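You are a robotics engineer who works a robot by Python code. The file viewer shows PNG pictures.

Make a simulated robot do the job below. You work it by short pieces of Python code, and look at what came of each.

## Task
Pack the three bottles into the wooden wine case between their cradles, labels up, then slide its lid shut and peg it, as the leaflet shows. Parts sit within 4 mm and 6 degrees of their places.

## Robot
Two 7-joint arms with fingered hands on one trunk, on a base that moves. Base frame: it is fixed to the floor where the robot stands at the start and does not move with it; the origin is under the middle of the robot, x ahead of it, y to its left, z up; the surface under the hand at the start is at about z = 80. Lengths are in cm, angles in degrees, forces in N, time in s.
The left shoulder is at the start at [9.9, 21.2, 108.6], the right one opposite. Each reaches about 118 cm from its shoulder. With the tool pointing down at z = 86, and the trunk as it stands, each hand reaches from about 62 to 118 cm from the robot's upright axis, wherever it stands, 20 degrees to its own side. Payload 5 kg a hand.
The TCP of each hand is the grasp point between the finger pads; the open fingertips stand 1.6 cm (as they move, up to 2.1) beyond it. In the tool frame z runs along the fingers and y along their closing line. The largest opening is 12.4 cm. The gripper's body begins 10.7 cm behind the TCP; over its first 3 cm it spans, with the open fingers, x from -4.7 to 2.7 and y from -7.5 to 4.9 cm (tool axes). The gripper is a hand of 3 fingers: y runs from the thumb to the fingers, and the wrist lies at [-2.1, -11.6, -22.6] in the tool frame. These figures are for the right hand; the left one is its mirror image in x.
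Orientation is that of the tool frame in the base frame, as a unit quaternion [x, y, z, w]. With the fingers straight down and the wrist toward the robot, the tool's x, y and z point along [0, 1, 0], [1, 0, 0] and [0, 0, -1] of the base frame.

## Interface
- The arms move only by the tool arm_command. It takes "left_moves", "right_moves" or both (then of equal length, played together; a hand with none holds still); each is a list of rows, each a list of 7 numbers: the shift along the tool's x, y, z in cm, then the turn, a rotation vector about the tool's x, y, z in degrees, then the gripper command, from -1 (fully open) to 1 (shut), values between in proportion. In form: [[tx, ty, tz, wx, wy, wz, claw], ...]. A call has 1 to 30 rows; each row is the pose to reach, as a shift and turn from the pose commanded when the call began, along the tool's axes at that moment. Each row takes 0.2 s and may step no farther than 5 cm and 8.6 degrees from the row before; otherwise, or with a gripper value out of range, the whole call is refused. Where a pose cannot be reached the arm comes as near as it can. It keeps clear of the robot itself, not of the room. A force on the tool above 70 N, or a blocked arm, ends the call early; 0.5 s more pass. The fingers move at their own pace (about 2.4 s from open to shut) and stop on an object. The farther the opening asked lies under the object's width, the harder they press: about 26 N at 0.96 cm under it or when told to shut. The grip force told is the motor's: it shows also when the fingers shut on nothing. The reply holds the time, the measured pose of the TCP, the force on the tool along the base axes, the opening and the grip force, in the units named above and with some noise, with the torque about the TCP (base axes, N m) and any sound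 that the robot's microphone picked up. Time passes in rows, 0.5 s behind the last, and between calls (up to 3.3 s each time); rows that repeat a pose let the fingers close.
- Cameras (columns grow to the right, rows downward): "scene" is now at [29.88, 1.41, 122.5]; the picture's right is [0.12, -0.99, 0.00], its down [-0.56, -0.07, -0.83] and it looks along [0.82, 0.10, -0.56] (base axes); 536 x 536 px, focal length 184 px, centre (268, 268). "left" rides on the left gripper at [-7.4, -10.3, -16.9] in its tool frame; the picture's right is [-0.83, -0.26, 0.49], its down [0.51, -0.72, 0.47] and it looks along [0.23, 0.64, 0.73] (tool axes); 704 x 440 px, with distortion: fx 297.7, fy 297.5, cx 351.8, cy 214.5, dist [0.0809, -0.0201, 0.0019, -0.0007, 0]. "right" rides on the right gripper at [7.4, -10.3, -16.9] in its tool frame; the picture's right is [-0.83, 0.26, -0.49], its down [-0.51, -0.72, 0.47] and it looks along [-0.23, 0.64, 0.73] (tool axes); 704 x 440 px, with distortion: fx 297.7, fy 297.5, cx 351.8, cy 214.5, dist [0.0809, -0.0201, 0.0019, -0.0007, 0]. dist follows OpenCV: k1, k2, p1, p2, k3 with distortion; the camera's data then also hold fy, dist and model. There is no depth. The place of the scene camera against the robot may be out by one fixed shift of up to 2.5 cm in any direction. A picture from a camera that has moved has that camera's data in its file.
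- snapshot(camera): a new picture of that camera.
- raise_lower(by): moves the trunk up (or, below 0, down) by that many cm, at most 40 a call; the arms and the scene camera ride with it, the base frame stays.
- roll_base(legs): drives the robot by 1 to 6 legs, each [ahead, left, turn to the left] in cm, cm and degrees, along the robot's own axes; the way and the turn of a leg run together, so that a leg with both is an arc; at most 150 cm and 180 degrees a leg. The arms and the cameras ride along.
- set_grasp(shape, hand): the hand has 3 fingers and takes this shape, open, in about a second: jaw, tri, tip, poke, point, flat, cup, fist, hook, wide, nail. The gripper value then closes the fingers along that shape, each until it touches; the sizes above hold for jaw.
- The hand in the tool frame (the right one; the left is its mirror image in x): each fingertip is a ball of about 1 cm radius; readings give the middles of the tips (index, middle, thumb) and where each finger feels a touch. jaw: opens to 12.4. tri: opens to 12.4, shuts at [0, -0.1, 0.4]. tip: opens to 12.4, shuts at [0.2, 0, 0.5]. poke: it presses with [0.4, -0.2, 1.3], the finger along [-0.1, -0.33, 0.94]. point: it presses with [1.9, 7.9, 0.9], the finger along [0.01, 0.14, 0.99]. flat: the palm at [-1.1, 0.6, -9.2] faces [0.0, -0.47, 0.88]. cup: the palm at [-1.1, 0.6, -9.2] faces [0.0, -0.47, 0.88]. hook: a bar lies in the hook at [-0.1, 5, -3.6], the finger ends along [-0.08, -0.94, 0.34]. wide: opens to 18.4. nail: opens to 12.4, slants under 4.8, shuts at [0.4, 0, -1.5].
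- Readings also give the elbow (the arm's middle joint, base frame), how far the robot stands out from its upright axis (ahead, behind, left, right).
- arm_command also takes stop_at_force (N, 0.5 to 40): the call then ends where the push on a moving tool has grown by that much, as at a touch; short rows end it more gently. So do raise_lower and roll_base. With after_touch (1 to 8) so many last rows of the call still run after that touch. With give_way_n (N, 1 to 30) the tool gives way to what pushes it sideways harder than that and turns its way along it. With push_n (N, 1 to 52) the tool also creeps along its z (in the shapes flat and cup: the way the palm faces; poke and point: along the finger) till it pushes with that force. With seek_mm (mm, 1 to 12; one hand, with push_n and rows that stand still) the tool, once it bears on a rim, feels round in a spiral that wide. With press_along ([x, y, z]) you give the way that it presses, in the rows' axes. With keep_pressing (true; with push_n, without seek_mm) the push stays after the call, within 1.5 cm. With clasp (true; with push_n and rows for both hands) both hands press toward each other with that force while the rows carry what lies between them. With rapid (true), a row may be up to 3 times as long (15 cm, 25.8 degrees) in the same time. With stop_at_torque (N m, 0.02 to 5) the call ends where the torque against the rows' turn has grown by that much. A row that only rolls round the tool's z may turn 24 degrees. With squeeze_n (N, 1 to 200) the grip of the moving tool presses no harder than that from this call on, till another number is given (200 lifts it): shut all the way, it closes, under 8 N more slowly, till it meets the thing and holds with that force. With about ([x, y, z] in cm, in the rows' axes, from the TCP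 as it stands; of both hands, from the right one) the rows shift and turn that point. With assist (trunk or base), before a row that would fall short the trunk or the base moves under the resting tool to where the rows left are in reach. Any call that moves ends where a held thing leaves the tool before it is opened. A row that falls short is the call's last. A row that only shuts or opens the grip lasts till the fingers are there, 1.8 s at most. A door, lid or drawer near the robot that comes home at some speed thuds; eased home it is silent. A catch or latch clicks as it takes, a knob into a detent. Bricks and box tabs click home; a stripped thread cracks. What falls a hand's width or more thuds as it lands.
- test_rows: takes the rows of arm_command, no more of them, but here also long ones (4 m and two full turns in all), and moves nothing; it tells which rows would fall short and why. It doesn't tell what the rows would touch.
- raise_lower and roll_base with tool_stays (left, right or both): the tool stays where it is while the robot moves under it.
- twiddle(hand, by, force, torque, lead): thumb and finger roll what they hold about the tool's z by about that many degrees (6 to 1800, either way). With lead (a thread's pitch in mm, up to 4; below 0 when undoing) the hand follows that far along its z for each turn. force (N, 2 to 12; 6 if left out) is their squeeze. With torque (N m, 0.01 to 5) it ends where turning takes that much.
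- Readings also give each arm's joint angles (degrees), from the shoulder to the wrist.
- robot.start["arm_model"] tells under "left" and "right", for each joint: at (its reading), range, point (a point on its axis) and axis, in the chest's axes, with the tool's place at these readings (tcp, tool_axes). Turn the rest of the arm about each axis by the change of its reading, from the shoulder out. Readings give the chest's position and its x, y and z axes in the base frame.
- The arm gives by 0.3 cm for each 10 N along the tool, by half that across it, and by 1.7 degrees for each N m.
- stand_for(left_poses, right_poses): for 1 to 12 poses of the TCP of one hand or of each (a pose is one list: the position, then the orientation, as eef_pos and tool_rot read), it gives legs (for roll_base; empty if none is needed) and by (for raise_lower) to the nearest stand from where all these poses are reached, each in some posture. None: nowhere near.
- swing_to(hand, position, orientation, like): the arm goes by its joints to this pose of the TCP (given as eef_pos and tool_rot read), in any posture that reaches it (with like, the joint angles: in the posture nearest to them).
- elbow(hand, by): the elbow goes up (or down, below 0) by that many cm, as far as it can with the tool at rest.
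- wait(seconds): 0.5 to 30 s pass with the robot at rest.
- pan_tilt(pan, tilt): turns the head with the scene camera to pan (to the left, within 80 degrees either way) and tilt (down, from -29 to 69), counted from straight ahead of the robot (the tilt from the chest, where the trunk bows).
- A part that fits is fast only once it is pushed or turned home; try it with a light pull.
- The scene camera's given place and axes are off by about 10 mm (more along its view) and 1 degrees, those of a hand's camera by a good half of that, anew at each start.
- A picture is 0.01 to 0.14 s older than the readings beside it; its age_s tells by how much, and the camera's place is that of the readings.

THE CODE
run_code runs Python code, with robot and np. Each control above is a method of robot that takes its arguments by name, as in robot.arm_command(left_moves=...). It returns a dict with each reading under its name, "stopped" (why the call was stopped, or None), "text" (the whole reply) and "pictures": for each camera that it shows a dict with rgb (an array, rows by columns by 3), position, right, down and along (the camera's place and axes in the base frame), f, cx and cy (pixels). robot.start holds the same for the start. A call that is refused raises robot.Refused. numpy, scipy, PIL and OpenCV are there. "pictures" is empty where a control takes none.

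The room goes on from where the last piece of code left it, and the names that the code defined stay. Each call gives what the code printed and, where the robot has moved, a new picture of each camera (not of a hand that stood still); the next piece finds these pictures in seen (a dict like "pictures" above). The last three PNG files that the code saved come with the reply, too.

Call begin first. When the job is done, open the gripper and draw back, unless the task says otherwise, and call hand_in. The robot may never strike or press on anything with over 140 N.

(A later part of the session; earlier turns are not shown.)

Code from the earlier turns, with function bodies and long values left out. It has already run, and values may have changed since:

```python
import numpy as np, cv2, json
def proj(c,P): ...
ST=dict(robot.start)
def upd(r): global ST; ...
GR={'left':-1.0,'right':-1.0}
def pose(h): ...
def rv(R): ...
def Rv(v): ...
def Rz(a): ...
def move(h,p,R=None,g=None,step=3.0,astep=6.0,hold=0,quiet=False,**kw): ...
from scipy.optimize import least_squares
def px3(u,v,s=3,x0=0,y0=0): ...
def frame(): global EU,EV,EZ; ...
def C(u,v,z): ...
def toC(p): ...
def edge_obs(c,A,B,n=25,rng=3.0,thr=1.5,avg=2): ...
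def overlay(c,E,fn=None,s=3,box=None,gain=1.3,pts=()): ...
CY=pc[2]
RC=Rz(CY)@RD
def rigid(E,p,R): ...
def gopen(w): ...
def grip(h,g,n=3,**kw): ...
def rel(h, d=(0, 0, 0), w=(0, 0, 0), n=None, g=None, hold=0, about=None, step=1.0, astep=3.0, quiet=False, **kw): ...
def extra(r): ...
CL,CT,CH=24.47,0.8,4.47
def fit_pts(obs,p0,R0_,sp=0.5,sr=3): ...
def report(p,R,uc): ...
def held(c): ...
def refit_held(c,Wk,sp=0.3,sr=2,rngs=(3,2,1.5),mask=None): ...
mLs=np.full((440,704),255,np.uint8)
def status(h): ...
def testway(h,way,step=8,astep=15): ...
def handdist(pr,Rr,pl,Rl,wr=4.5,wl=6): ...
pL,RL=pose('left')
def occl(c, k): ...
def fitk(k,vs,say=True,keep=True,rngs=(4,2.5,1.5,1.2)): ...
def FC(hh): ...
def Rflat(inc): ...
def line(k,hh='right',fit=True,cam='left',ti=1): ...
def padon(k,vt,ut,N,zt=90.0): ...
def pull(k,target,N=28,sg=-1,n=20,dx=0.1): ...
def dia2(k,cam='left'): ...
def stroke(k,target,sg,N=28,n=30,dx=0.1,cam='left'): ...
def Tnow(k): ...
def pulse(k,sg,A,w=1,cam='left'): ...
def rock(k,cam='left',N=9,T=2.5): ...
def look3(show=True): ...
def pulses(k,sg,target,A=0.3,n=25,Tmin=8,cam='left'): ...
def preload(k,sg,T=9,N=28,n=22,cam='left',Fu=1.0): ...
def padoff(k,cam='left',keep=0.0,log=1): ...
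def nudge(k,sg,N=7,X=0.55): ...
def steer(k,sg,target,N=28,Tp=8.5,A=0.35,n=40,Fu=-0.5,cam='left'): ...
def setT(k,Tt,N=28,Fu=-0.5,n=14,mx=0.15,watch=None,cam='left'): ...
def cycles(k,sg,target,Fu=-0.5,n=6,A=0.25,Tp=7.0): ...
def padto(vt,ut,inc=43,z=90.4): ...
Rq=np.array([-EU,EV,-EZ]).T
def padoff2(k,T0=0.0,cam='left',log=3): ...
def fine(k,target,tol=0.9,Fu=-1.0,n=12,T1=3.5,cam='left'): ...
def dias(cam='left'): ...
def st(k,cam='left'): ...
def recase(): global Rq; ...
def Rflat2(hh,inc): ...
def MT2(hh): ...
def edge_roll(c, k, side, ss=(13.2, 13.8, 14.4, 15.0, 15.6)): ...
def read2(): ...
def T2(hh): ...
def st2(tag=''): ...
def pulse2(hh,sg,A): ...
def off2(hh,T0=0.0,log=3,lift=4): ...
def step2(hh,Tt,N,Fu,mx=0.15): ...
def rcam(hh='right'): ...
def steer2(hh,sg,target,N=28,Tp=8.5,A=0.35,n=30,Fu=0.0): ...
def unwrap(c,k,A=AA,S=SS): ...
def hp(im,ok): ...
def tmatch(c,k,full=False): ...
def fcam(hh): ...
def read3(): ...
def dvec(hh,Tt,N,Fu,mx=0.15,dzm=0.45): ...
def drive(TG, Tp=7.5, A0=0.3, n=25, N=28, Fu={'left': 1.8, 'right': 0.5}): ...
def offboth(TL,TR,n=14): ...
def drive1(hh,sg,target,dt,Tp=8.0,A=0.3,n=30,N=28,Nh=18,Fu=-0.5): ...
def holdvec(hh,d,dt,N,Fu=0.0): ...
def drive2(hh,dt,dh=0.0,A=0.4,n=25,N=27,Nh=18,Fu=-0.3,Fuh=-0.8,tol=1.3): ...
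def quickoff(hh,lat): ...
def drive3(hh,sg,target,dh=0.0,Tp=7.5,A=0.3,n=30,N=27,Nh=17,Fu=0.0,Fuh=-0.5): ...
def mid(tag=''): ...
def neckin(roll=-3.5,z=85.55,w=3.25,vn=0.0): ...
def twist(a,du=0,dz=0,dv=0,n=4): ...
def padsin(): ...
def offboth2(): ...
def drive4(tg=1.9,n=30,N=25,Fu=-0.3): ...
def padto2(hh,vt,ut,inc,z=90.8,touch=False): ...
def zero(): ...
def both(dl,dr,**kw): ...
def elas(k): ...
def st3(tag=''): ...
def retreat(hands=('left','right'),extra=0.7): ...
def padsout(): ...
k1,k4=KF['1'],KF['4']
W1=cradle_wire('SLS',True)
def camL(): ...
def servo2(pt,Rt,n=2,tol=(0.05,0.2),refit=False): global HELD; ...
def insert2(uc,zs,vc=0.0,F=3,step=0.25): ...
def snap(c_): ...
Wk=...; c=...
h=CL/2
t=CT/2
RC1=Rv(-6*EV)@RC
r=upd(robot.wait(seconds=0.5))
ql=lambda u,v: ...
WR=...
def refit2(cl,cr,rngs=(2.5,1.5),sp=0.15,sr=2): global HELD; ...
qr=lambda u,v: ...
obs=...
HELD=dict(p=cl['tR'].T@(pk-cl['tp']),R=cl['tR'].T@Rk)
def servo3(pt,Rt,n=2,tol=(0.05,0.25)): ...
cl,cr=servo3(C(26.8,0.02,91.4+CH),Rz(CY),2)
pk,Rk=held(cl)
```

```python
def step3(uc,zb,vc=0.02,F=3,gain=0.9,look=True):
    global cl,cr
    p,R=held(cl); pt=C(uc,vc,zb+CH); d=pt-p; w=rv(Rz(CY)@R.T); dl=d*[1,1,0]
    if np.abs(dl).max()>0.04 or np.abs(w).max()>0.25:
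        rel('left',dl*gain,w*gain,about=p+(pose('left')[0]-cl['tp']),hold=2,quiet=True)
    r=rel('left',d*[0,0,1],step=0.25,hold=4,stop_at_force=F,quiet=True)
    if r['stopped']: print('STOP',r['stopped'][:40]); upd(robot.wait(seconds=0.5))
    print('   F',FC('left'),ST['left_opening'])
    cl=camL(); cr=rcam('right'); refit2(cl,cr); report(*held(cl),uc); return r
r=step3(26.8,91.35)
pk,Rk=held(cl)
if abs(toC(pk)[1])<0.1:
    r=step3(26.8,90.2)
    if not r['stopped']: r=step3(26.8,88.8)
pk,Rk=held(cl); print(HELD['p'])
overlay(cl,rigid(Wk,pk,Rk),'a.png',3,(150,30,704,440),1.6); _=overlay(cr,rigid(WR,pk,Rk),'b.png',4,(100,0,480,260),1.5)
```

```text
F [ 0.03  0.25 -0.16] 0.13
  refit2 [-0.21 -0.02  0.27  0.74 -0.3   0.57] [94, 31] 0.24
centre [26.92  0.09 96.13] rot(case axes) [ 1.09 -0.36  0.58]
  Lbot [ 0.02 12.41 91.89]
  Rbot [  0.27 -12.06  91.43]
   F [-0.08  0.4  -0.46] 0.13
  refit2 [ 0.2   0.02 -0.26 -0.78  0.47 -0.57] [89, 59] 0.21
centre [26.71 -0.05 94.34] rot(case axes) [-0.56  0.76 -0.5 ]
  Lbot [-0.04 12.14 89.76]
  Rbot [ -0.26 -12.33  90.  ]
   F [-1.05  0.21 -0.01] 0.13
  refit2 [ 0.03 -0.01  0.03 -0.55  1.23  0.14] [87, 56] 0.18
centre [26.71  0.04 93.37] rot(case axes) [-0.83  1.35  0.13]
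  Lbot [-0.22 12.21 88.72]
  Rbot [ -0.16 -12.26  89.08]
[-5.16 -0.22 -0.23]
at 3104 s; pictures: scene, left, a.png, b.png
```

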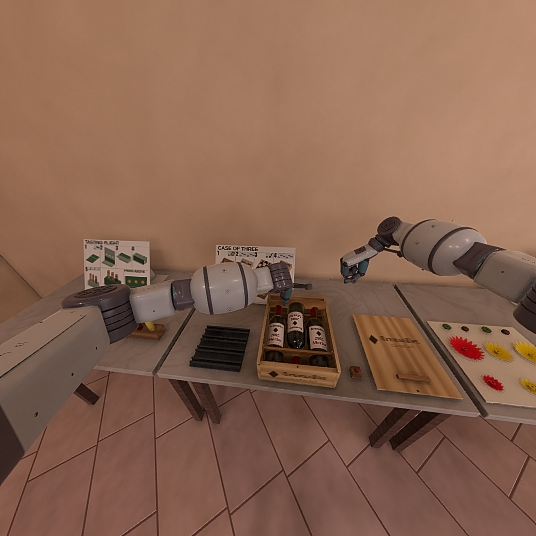

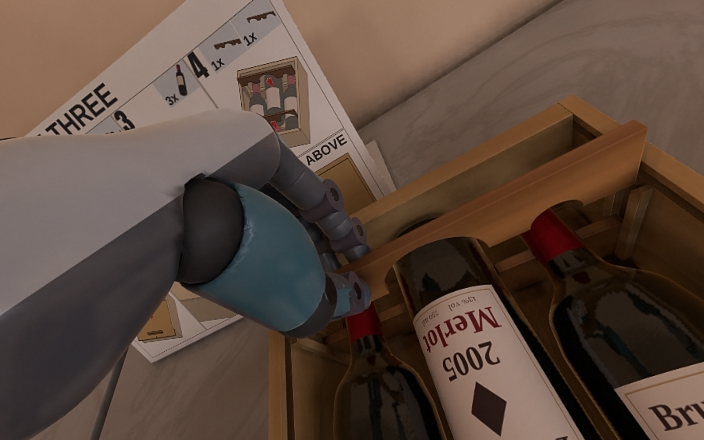

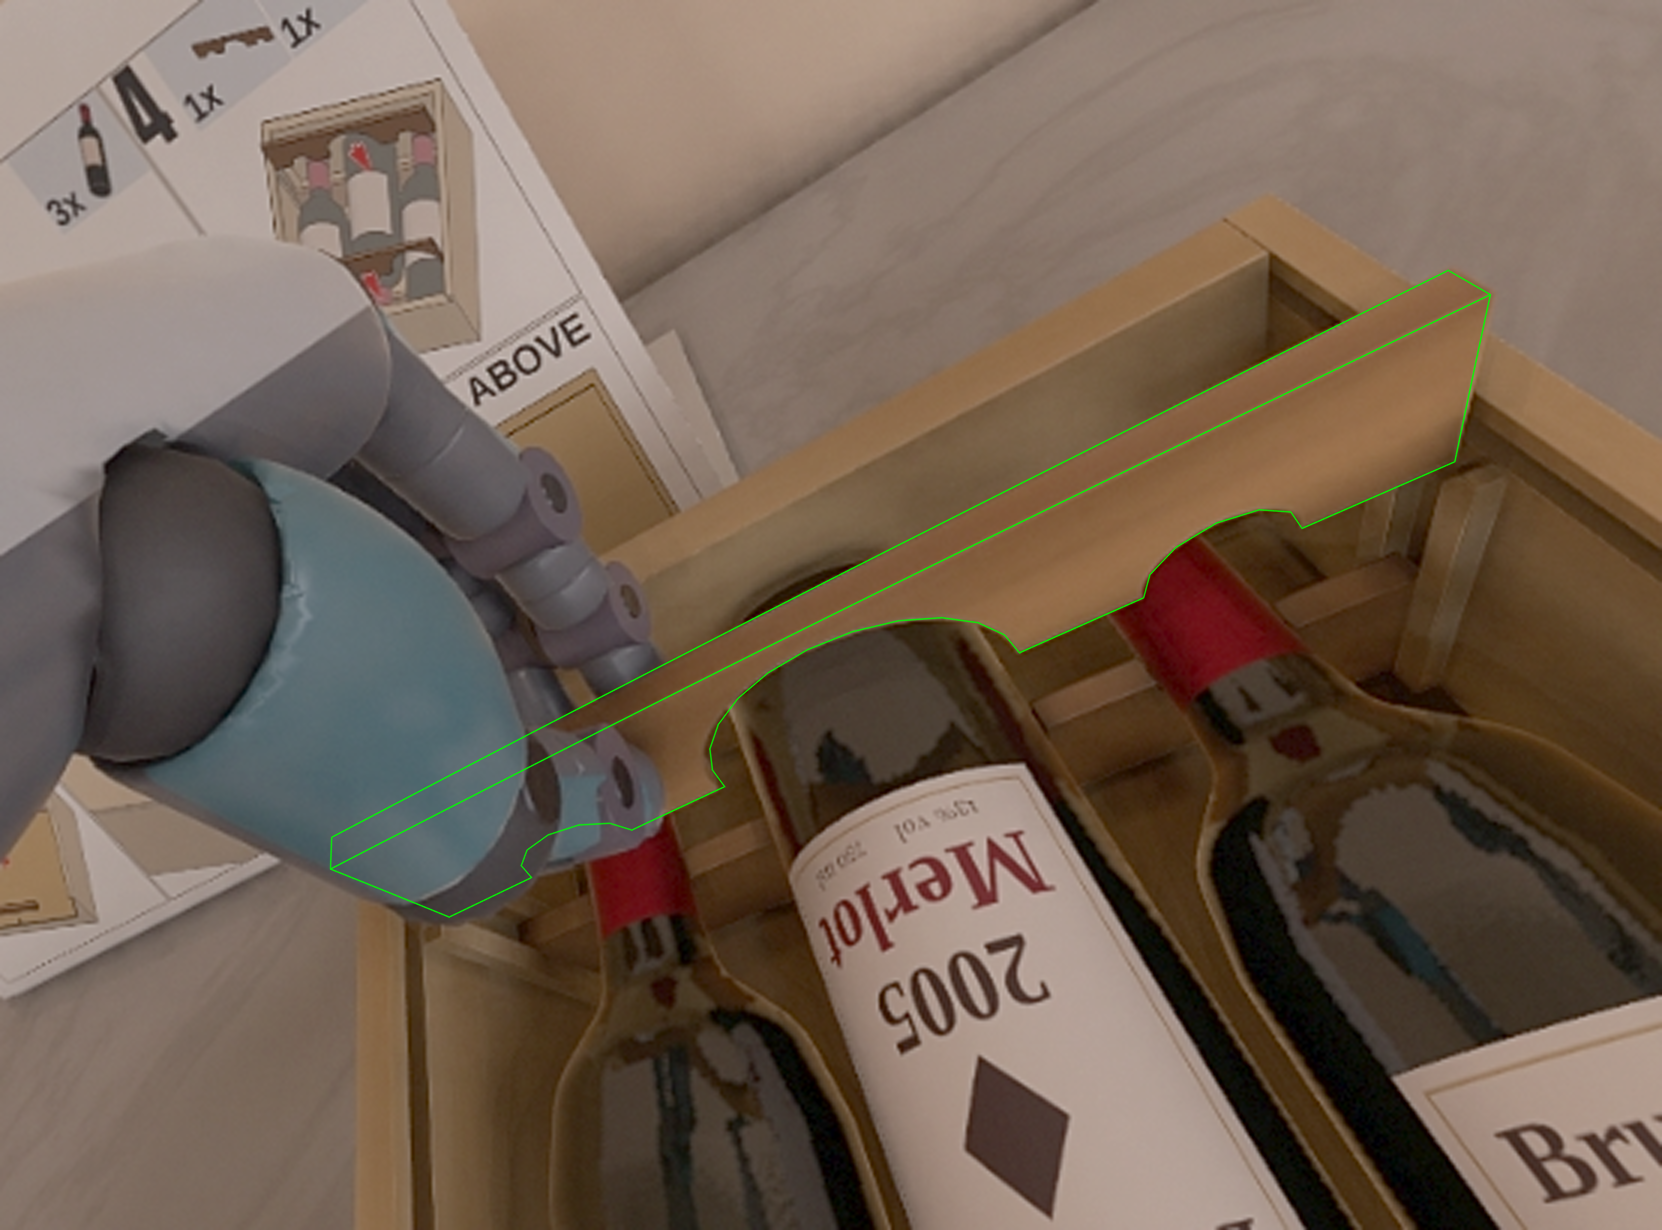

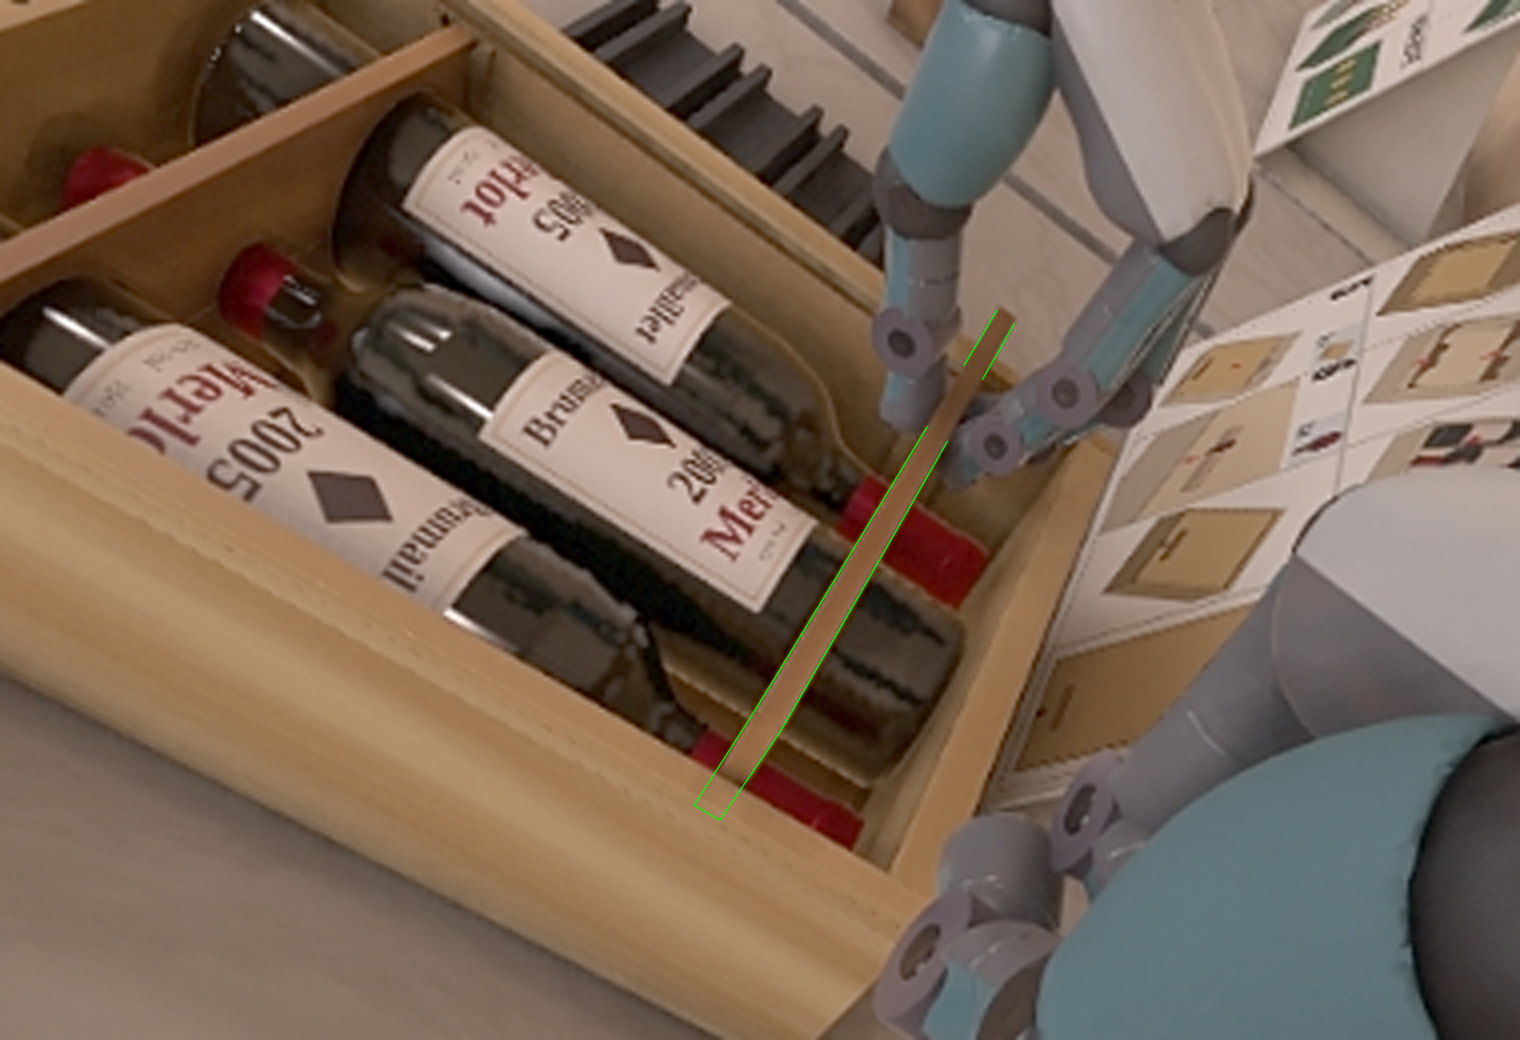

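```python
p,R=held(cl)
rel('left',-0.04*EU,0.6*EU,about=p,hold=3,quiet=True); print(FC('left'))
for dz in (1.5,1.5):
    r=rel('left',[0,0,-dz],step=0.25,hold=4,stop_at_force=3,quiet=True)
    if r['stopped']: print('STOP'); upd(robot.wait(seconds=0.5))
    F=FC('left'); print(F,ST['left_opening'],toC(pose('left')[0]))
    cl=camL(); cr=rcam('right'); refit2(cl,cr); report(*held(cl),26.8)
    if r['stopped']: break
    if abs(F[0])>0.7 or abs(F[1])>0.7: rel('left',0.04*np.clip(F[0],-2,2)*EU+0.04*np.clip(F[1],-2,2)*EV,hold=2,quiet=True)
pk,Rk=held(cl)
overlay(cl,rigid(Wk,pk,Rk),'a.png',3,(150,30,704,440),1.6); _=overlay(cr,rigid(WR,pk,Rk),'b.png',4,(100,0,480,260),1.5)
```

```text
[-0.99  0.11 -0.31]
[-0.44 -1.84  0.57] 0.08 [26.67  5.19 91.56]
  refit2 [ 0.01  0.03 -0.03  0.31  0.64 -0.28] [86, 49] 0.21
centre [26.69  0.04 91.81] rot(case axes) [ 0.29  1.61 -0.08]
  Lbot [-0.21 12.29 87.41]
  Rbot [ -0.25 -12.18  87.28]
[-0.78  0.12 -0.44] 0.07 [26.67  5.13 89.97]
code72:6: RuntimeWarning: invalid value encountered in cast
  cv2.fillConvexPoly(m,cv2.convexHull(np.round(proj(c,Pp)).astype(np.int32)),0)
  refit2 [-0.05 -0.01 -0.03  0.55 -0.41  0.04] [81, 46] 0.2
centre [26.64 -0.04 90.29] rot(case axes) [ 0.85  1.08 -0.03]
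  Lbot [-0.24 12.26 86.  ]
  Rbot [ -0.26 -12.21  85.64]
at 3111 s; pictures: scene, left, a.png, b.png
```

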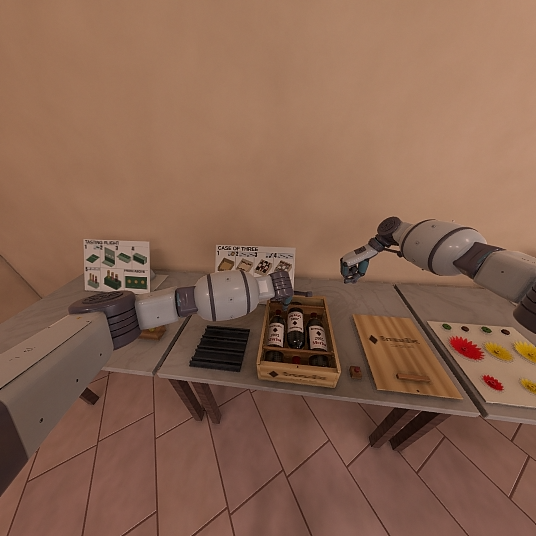

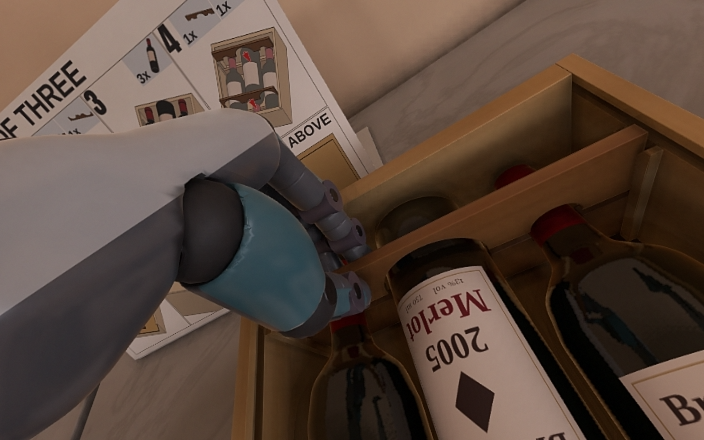

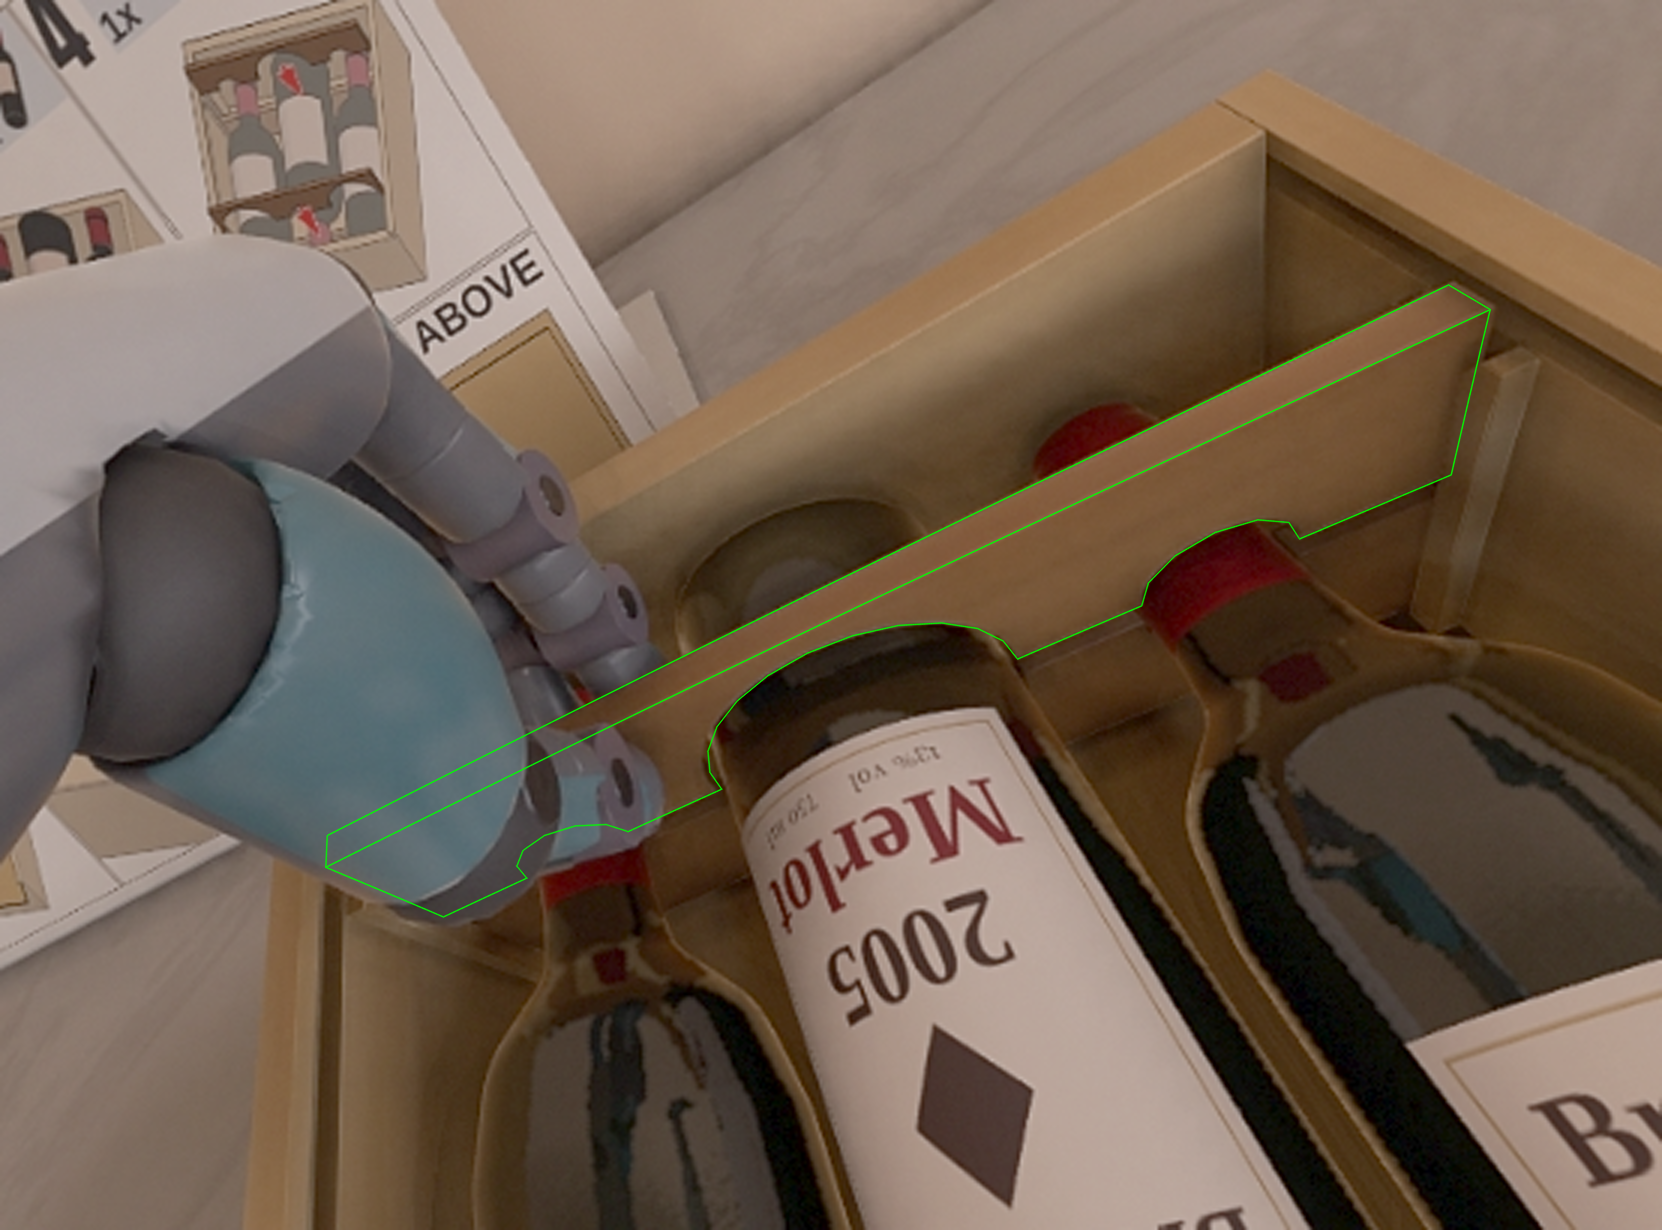

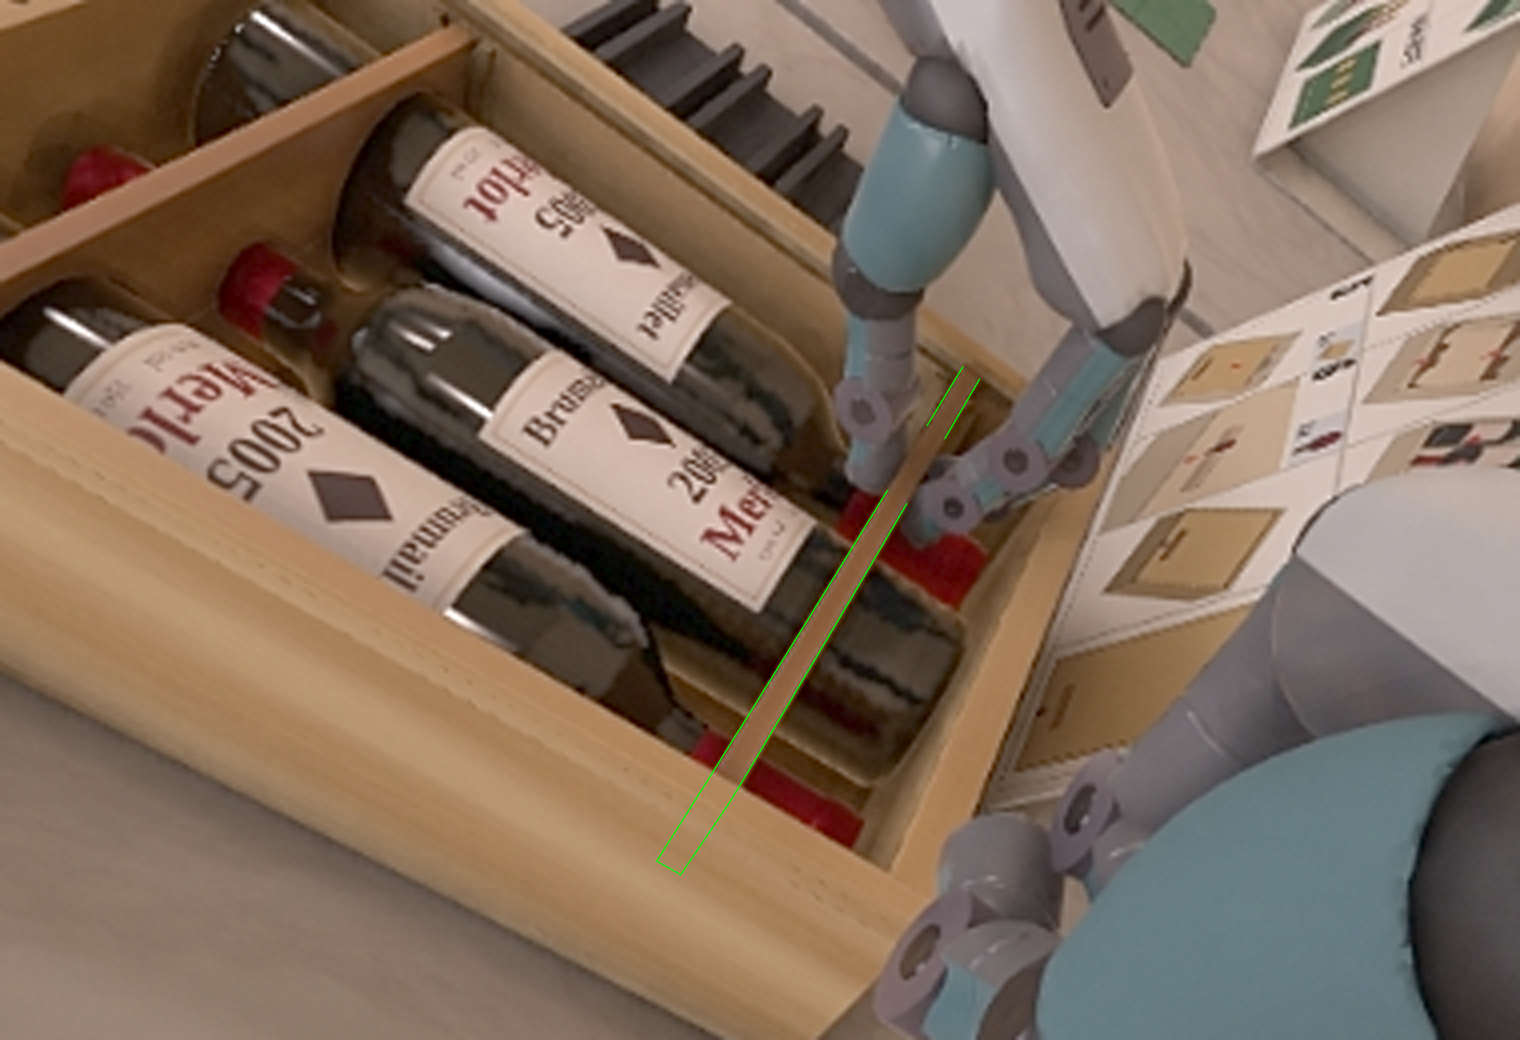

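```python
for i in range(9):
    r=rel('left',[0,0,-0.12],n=1,hold=4,quiet=True); F=FC('left'); print(pose('left')[0][2],F)
    if F[2]>1.5: break
cl=camL(); cr=rcam('right'); refit2(cl,cr); report(*held(cl),26.8); extra(r)
pk,Rk=held(cl)
overlay(cl,rigid(Wk,pk,Rk),'a.png',3,(150,30,704,440),1.6)
if toC(pk)[2]<89.75:
    grip('left',gopen(1.3),4)
    r=rel('left',[0,0,3],step=0.5,stop_at_force=4)
    r=rel('left',[0,0,8],step=2.5,hold=3)
    cl=camL(); _=overlay(cl,rigid(W1,C(26.7,0,89.6),Rz(CY)),'b.png',3,(150,30,704,440),1.6)
```

```text
89.84 [-0.22  0.49 -0.64]
89.65 [-1.72 -0.02 -0.21]
89.72 [-0.39 -0.25  0.01]
89.49 [-0.28  0.05 -0.43]
89.42 [-0.46  0.19 -0.04]
89.26 [-0.21 -0.52 -0.24]
89.16 [-0.39 -0.06  0.09]
89.06 [-0.39  0.12 -0.41]
89.02 [0.07 0.17 1.99]
  refit2 [-0.09  0.06  0.18 -0.58 -0.63  0.11] [85, 46] 0.2
centre [26.64  0.03 89.47] rot(case axes) [0.07 0.52 0.06]
  Lbot [-0.22 12.27 85.01]
  Rbot [ -0.19 -12.2   84.98]
  | left_mean force: [0.04, 0.18, 1.99]
  | left_fingertips: [[-1.14, 0.98, 0.47], [1.31, 1.01, 0.55], [0.11, -1.39, 0.37]]
  | left_touch: [[-1.12, 0.21, 0.52], [1.27, 0.27, 0.35], [0.04, -0.51, 0.41]]
  | right_mean force: [-0.11, 0.03, 0.03]
  | right_fingertips: [[0.78, -0.57, -7.03], [-1.4, -0.94, -6.88], [2.73, 2.12, -2.36]]
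left t 3124.3 p [79.74 19.26 91.8 ] F [0.5, 0.9, -0.1] T [0.0, 0.01, -0.01] open 1.35 gf 0.2 stop: None
left t 3125.8 p [79.76 19.17 99.87] F [0.0, -0.5, -0.2] T [0.01, -0.02, 0.02] open 1.35 gf 0.0 stop: None
at 3126 s; pictures: scene, left, a.png, b.png
```

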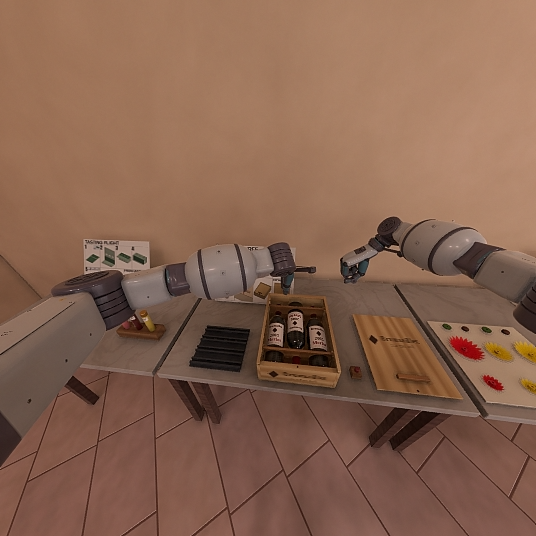

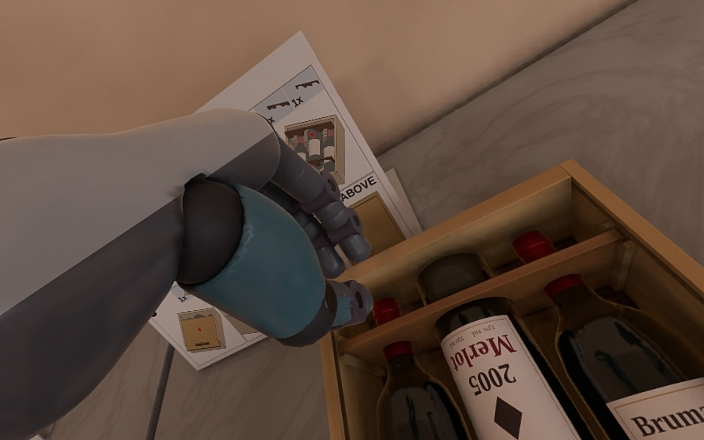

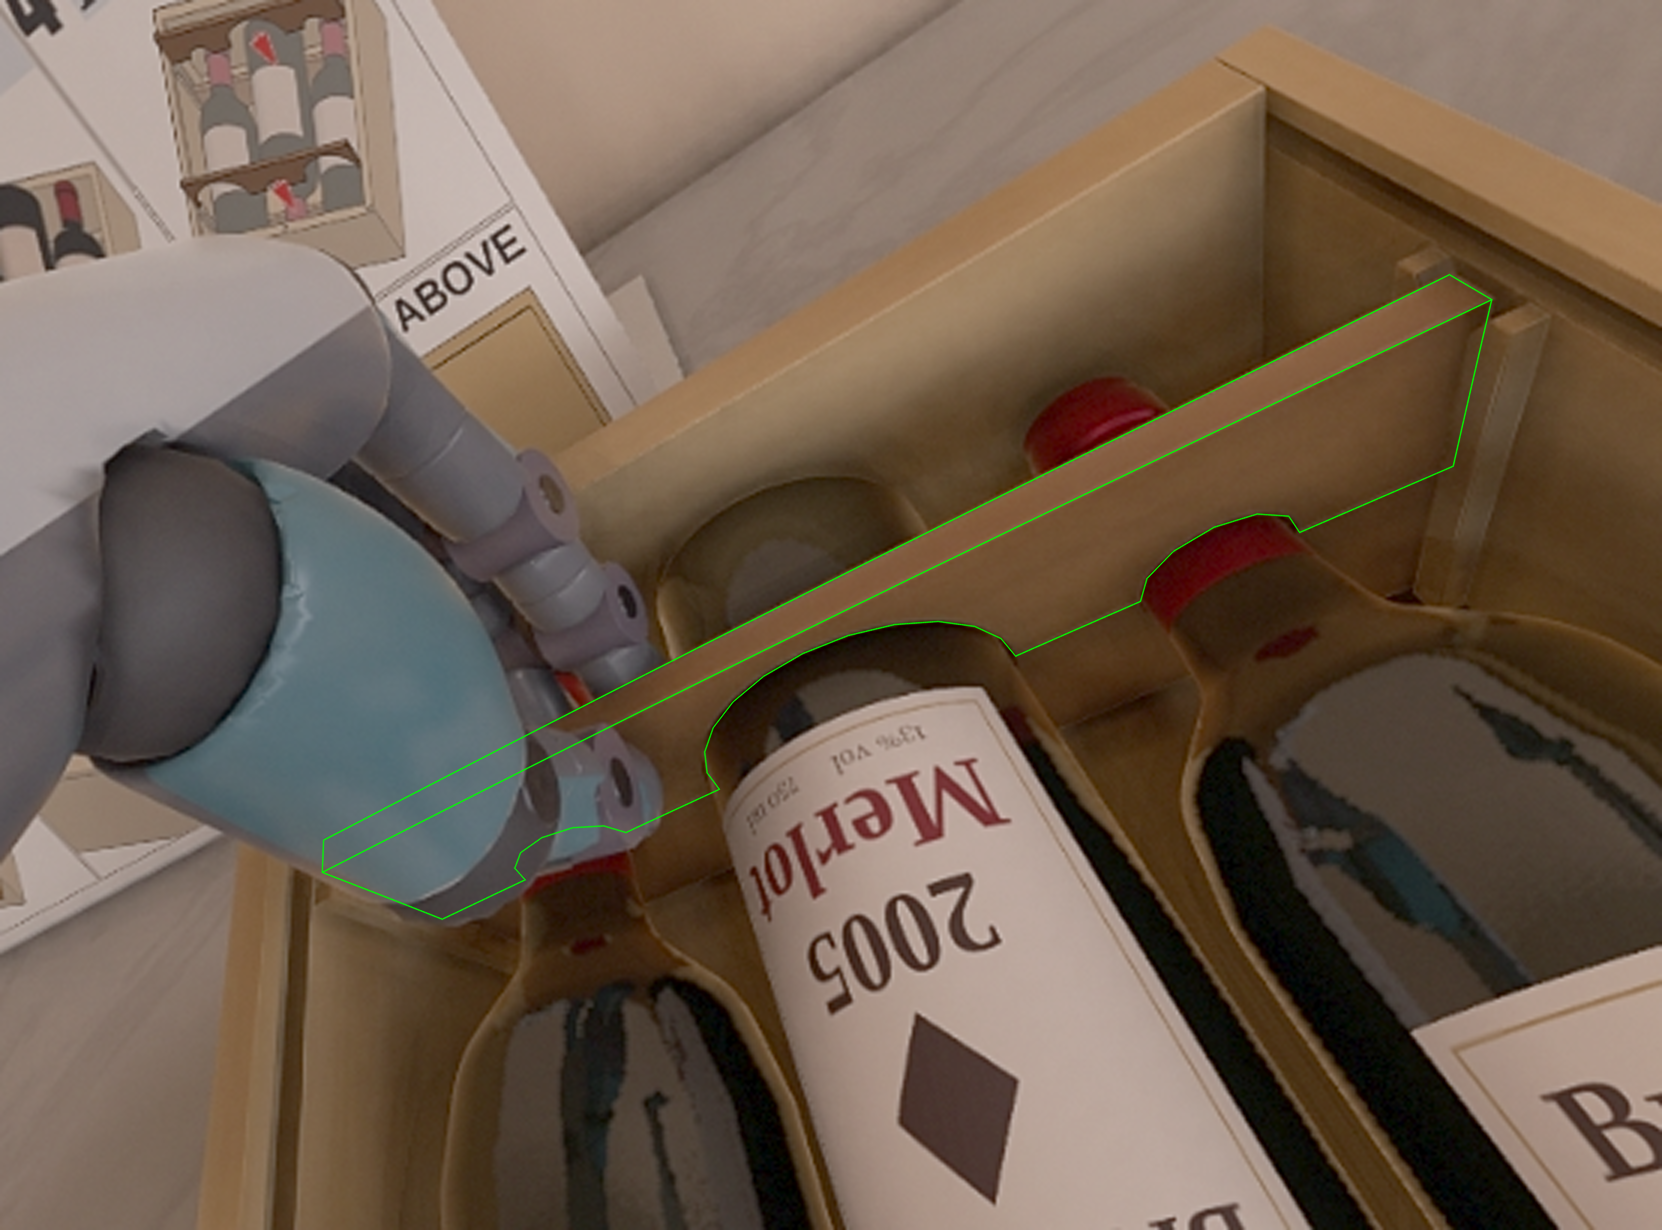

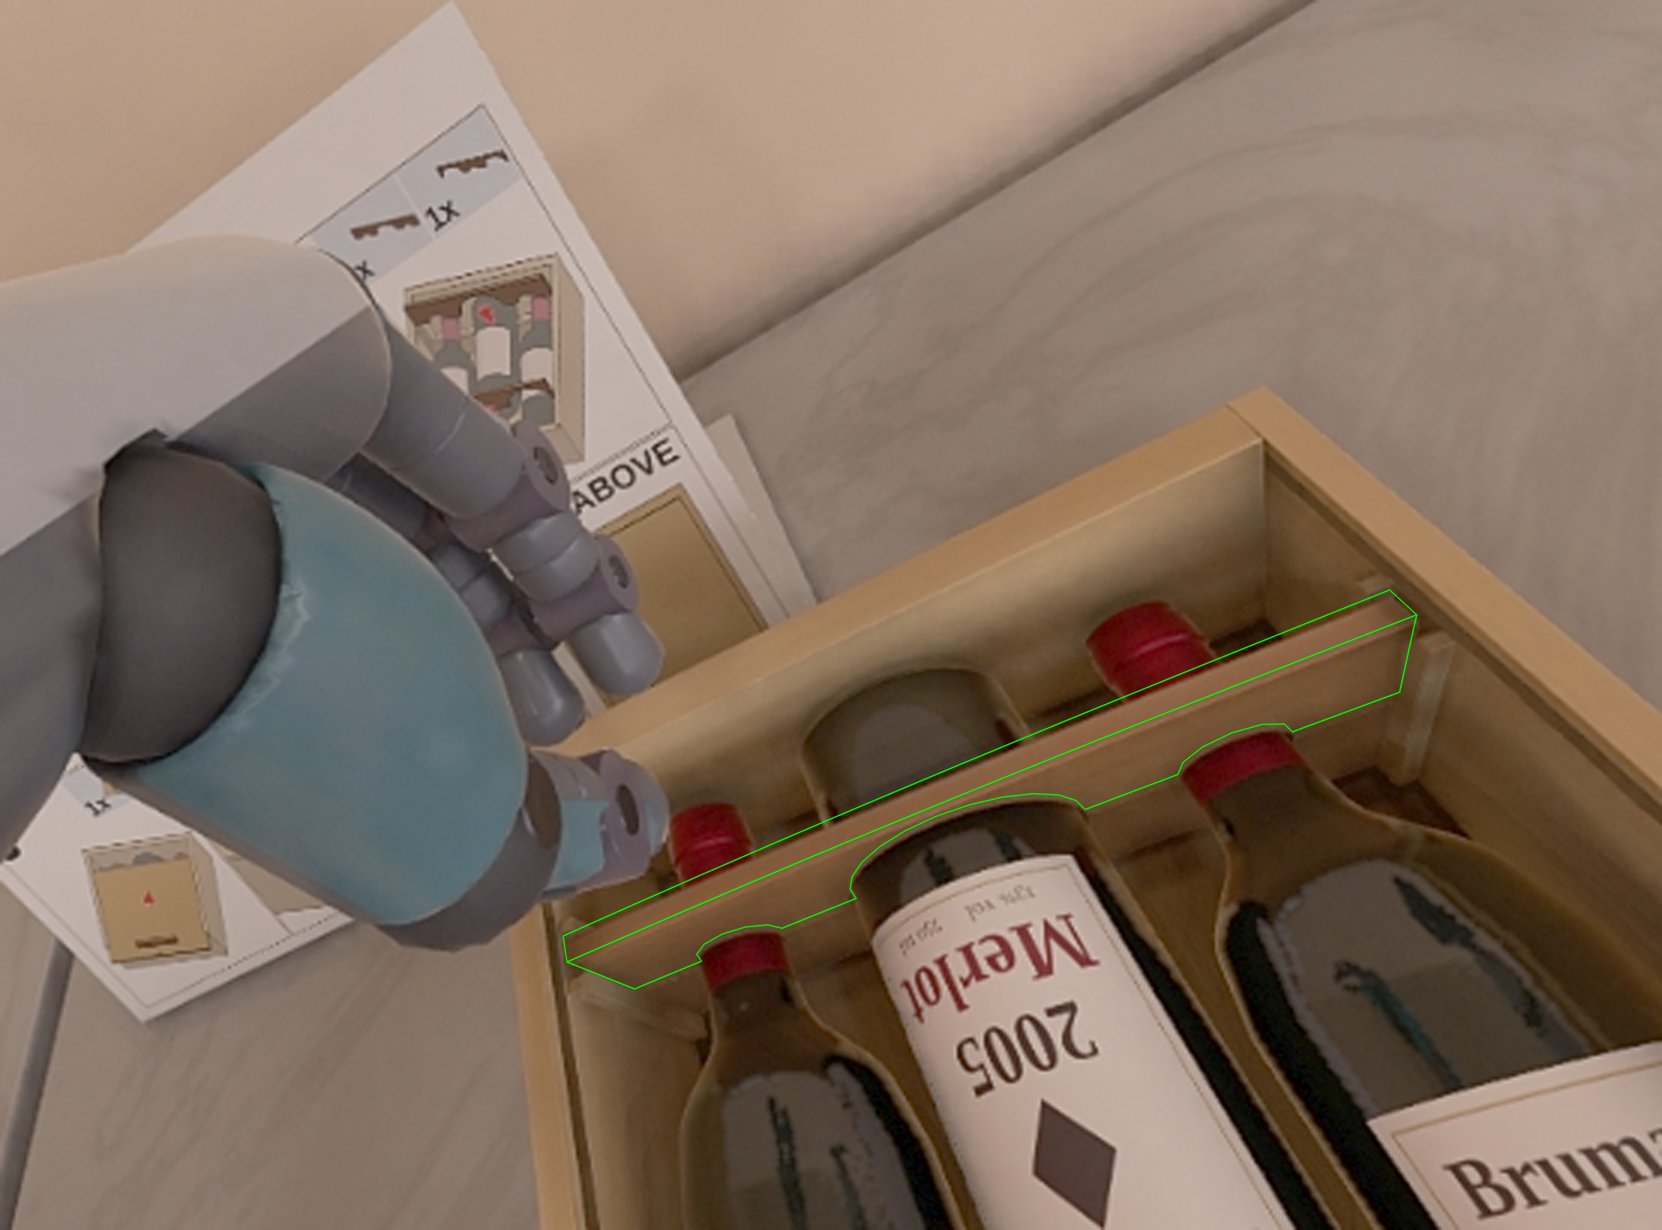

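```python
move('left',C(20,20,106),RC)
testway('left',[(pL,RL)])
move('left',pL,RL,g=gopen(8.4),hold=3); status('left')
move('right',C(20.3,-22,101),Rq)
upd(robot.set_grasp(shape='flat',hand='right')); GR['right']=-1
move('right',C(20.3,-14,101),Rq,hold=3)
recase()
vs=look3(True)
```

```text
left t 3127.6 p [ 71.04  32.89 106.15] F [-0.6, -0.9, 0.9] T [-0.01, 0.01, -0.02] open 1.35 gf 0.0 stop: None
   err [ 0.12 -0.05  0.15] [-0.01  0.16 -0.34]
7 rows: every row is in reach
left fingertips at the last pose, as now bent (base frame): [[76.2, 24.9, 103.9], [78.4, 25.2, 103.0], [77.0, 28.3, 103.9]]
left t 3131.7 p [ 77.31  26.56 104.05] F [-0.1, -0.2, -0.1] T [0.03, 0.0, -0.02] open 8.27 gf 0.1 stop: None
   err [ 0.07  0.16 -0.1 ] [ 0.03 -0.12  0.11]
left q [89.5, 22.2, -72.5, 52.7, 110.3, -94.6, -54.3] elbow [44.25, 48.83, 125.0] arm clr (np.float64(17.02), 'leaf', 8)
right t 3133.8 p [ 77.47  -8.83 100.98] F [0.0, -1.1, 1.6] T [-0.03, 0.02, -0.01] open 0.0 gf 0.1 stop: None
   err [-0.04 -0.29 -0.02] [0.   0.   0.11]
right t 3136.4 p [ 76.36  -0.51 101.01] F [-0.9, 0.6, -0.1] T [0.01, 0.02, 0.02] open 0.0 gf 0.0 stop: None
   err [0.05 0.12 0.01] [0.   0.   0.11]
5 176 med 0.31 [54.15 10.22  8.61]
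2.5 154 med 0.16 [54.16 10.22  8.6 ]
1.5 170 med 0.17 [54.16 10.22  8.6 ]
dia R/L [9.4 8.7] 3 u 1.29 v_body 8.29 v_neck 7.91 roll 8.3 z 84.99 | psi 5.6
dia R/L [12.1 11.2] 2 u 31.52 v_body 0.24 v_neck 0.06 roll 8.3 z 85.05 | psi 4.6
dia R/L [-7.  -6.1] 1 u 1.49 v_body -8.15 v_neck -8.03 roll -6.8 z 84.96 | psi -6.4
at 3136 s; pictures: scene, right, left, a.png
```

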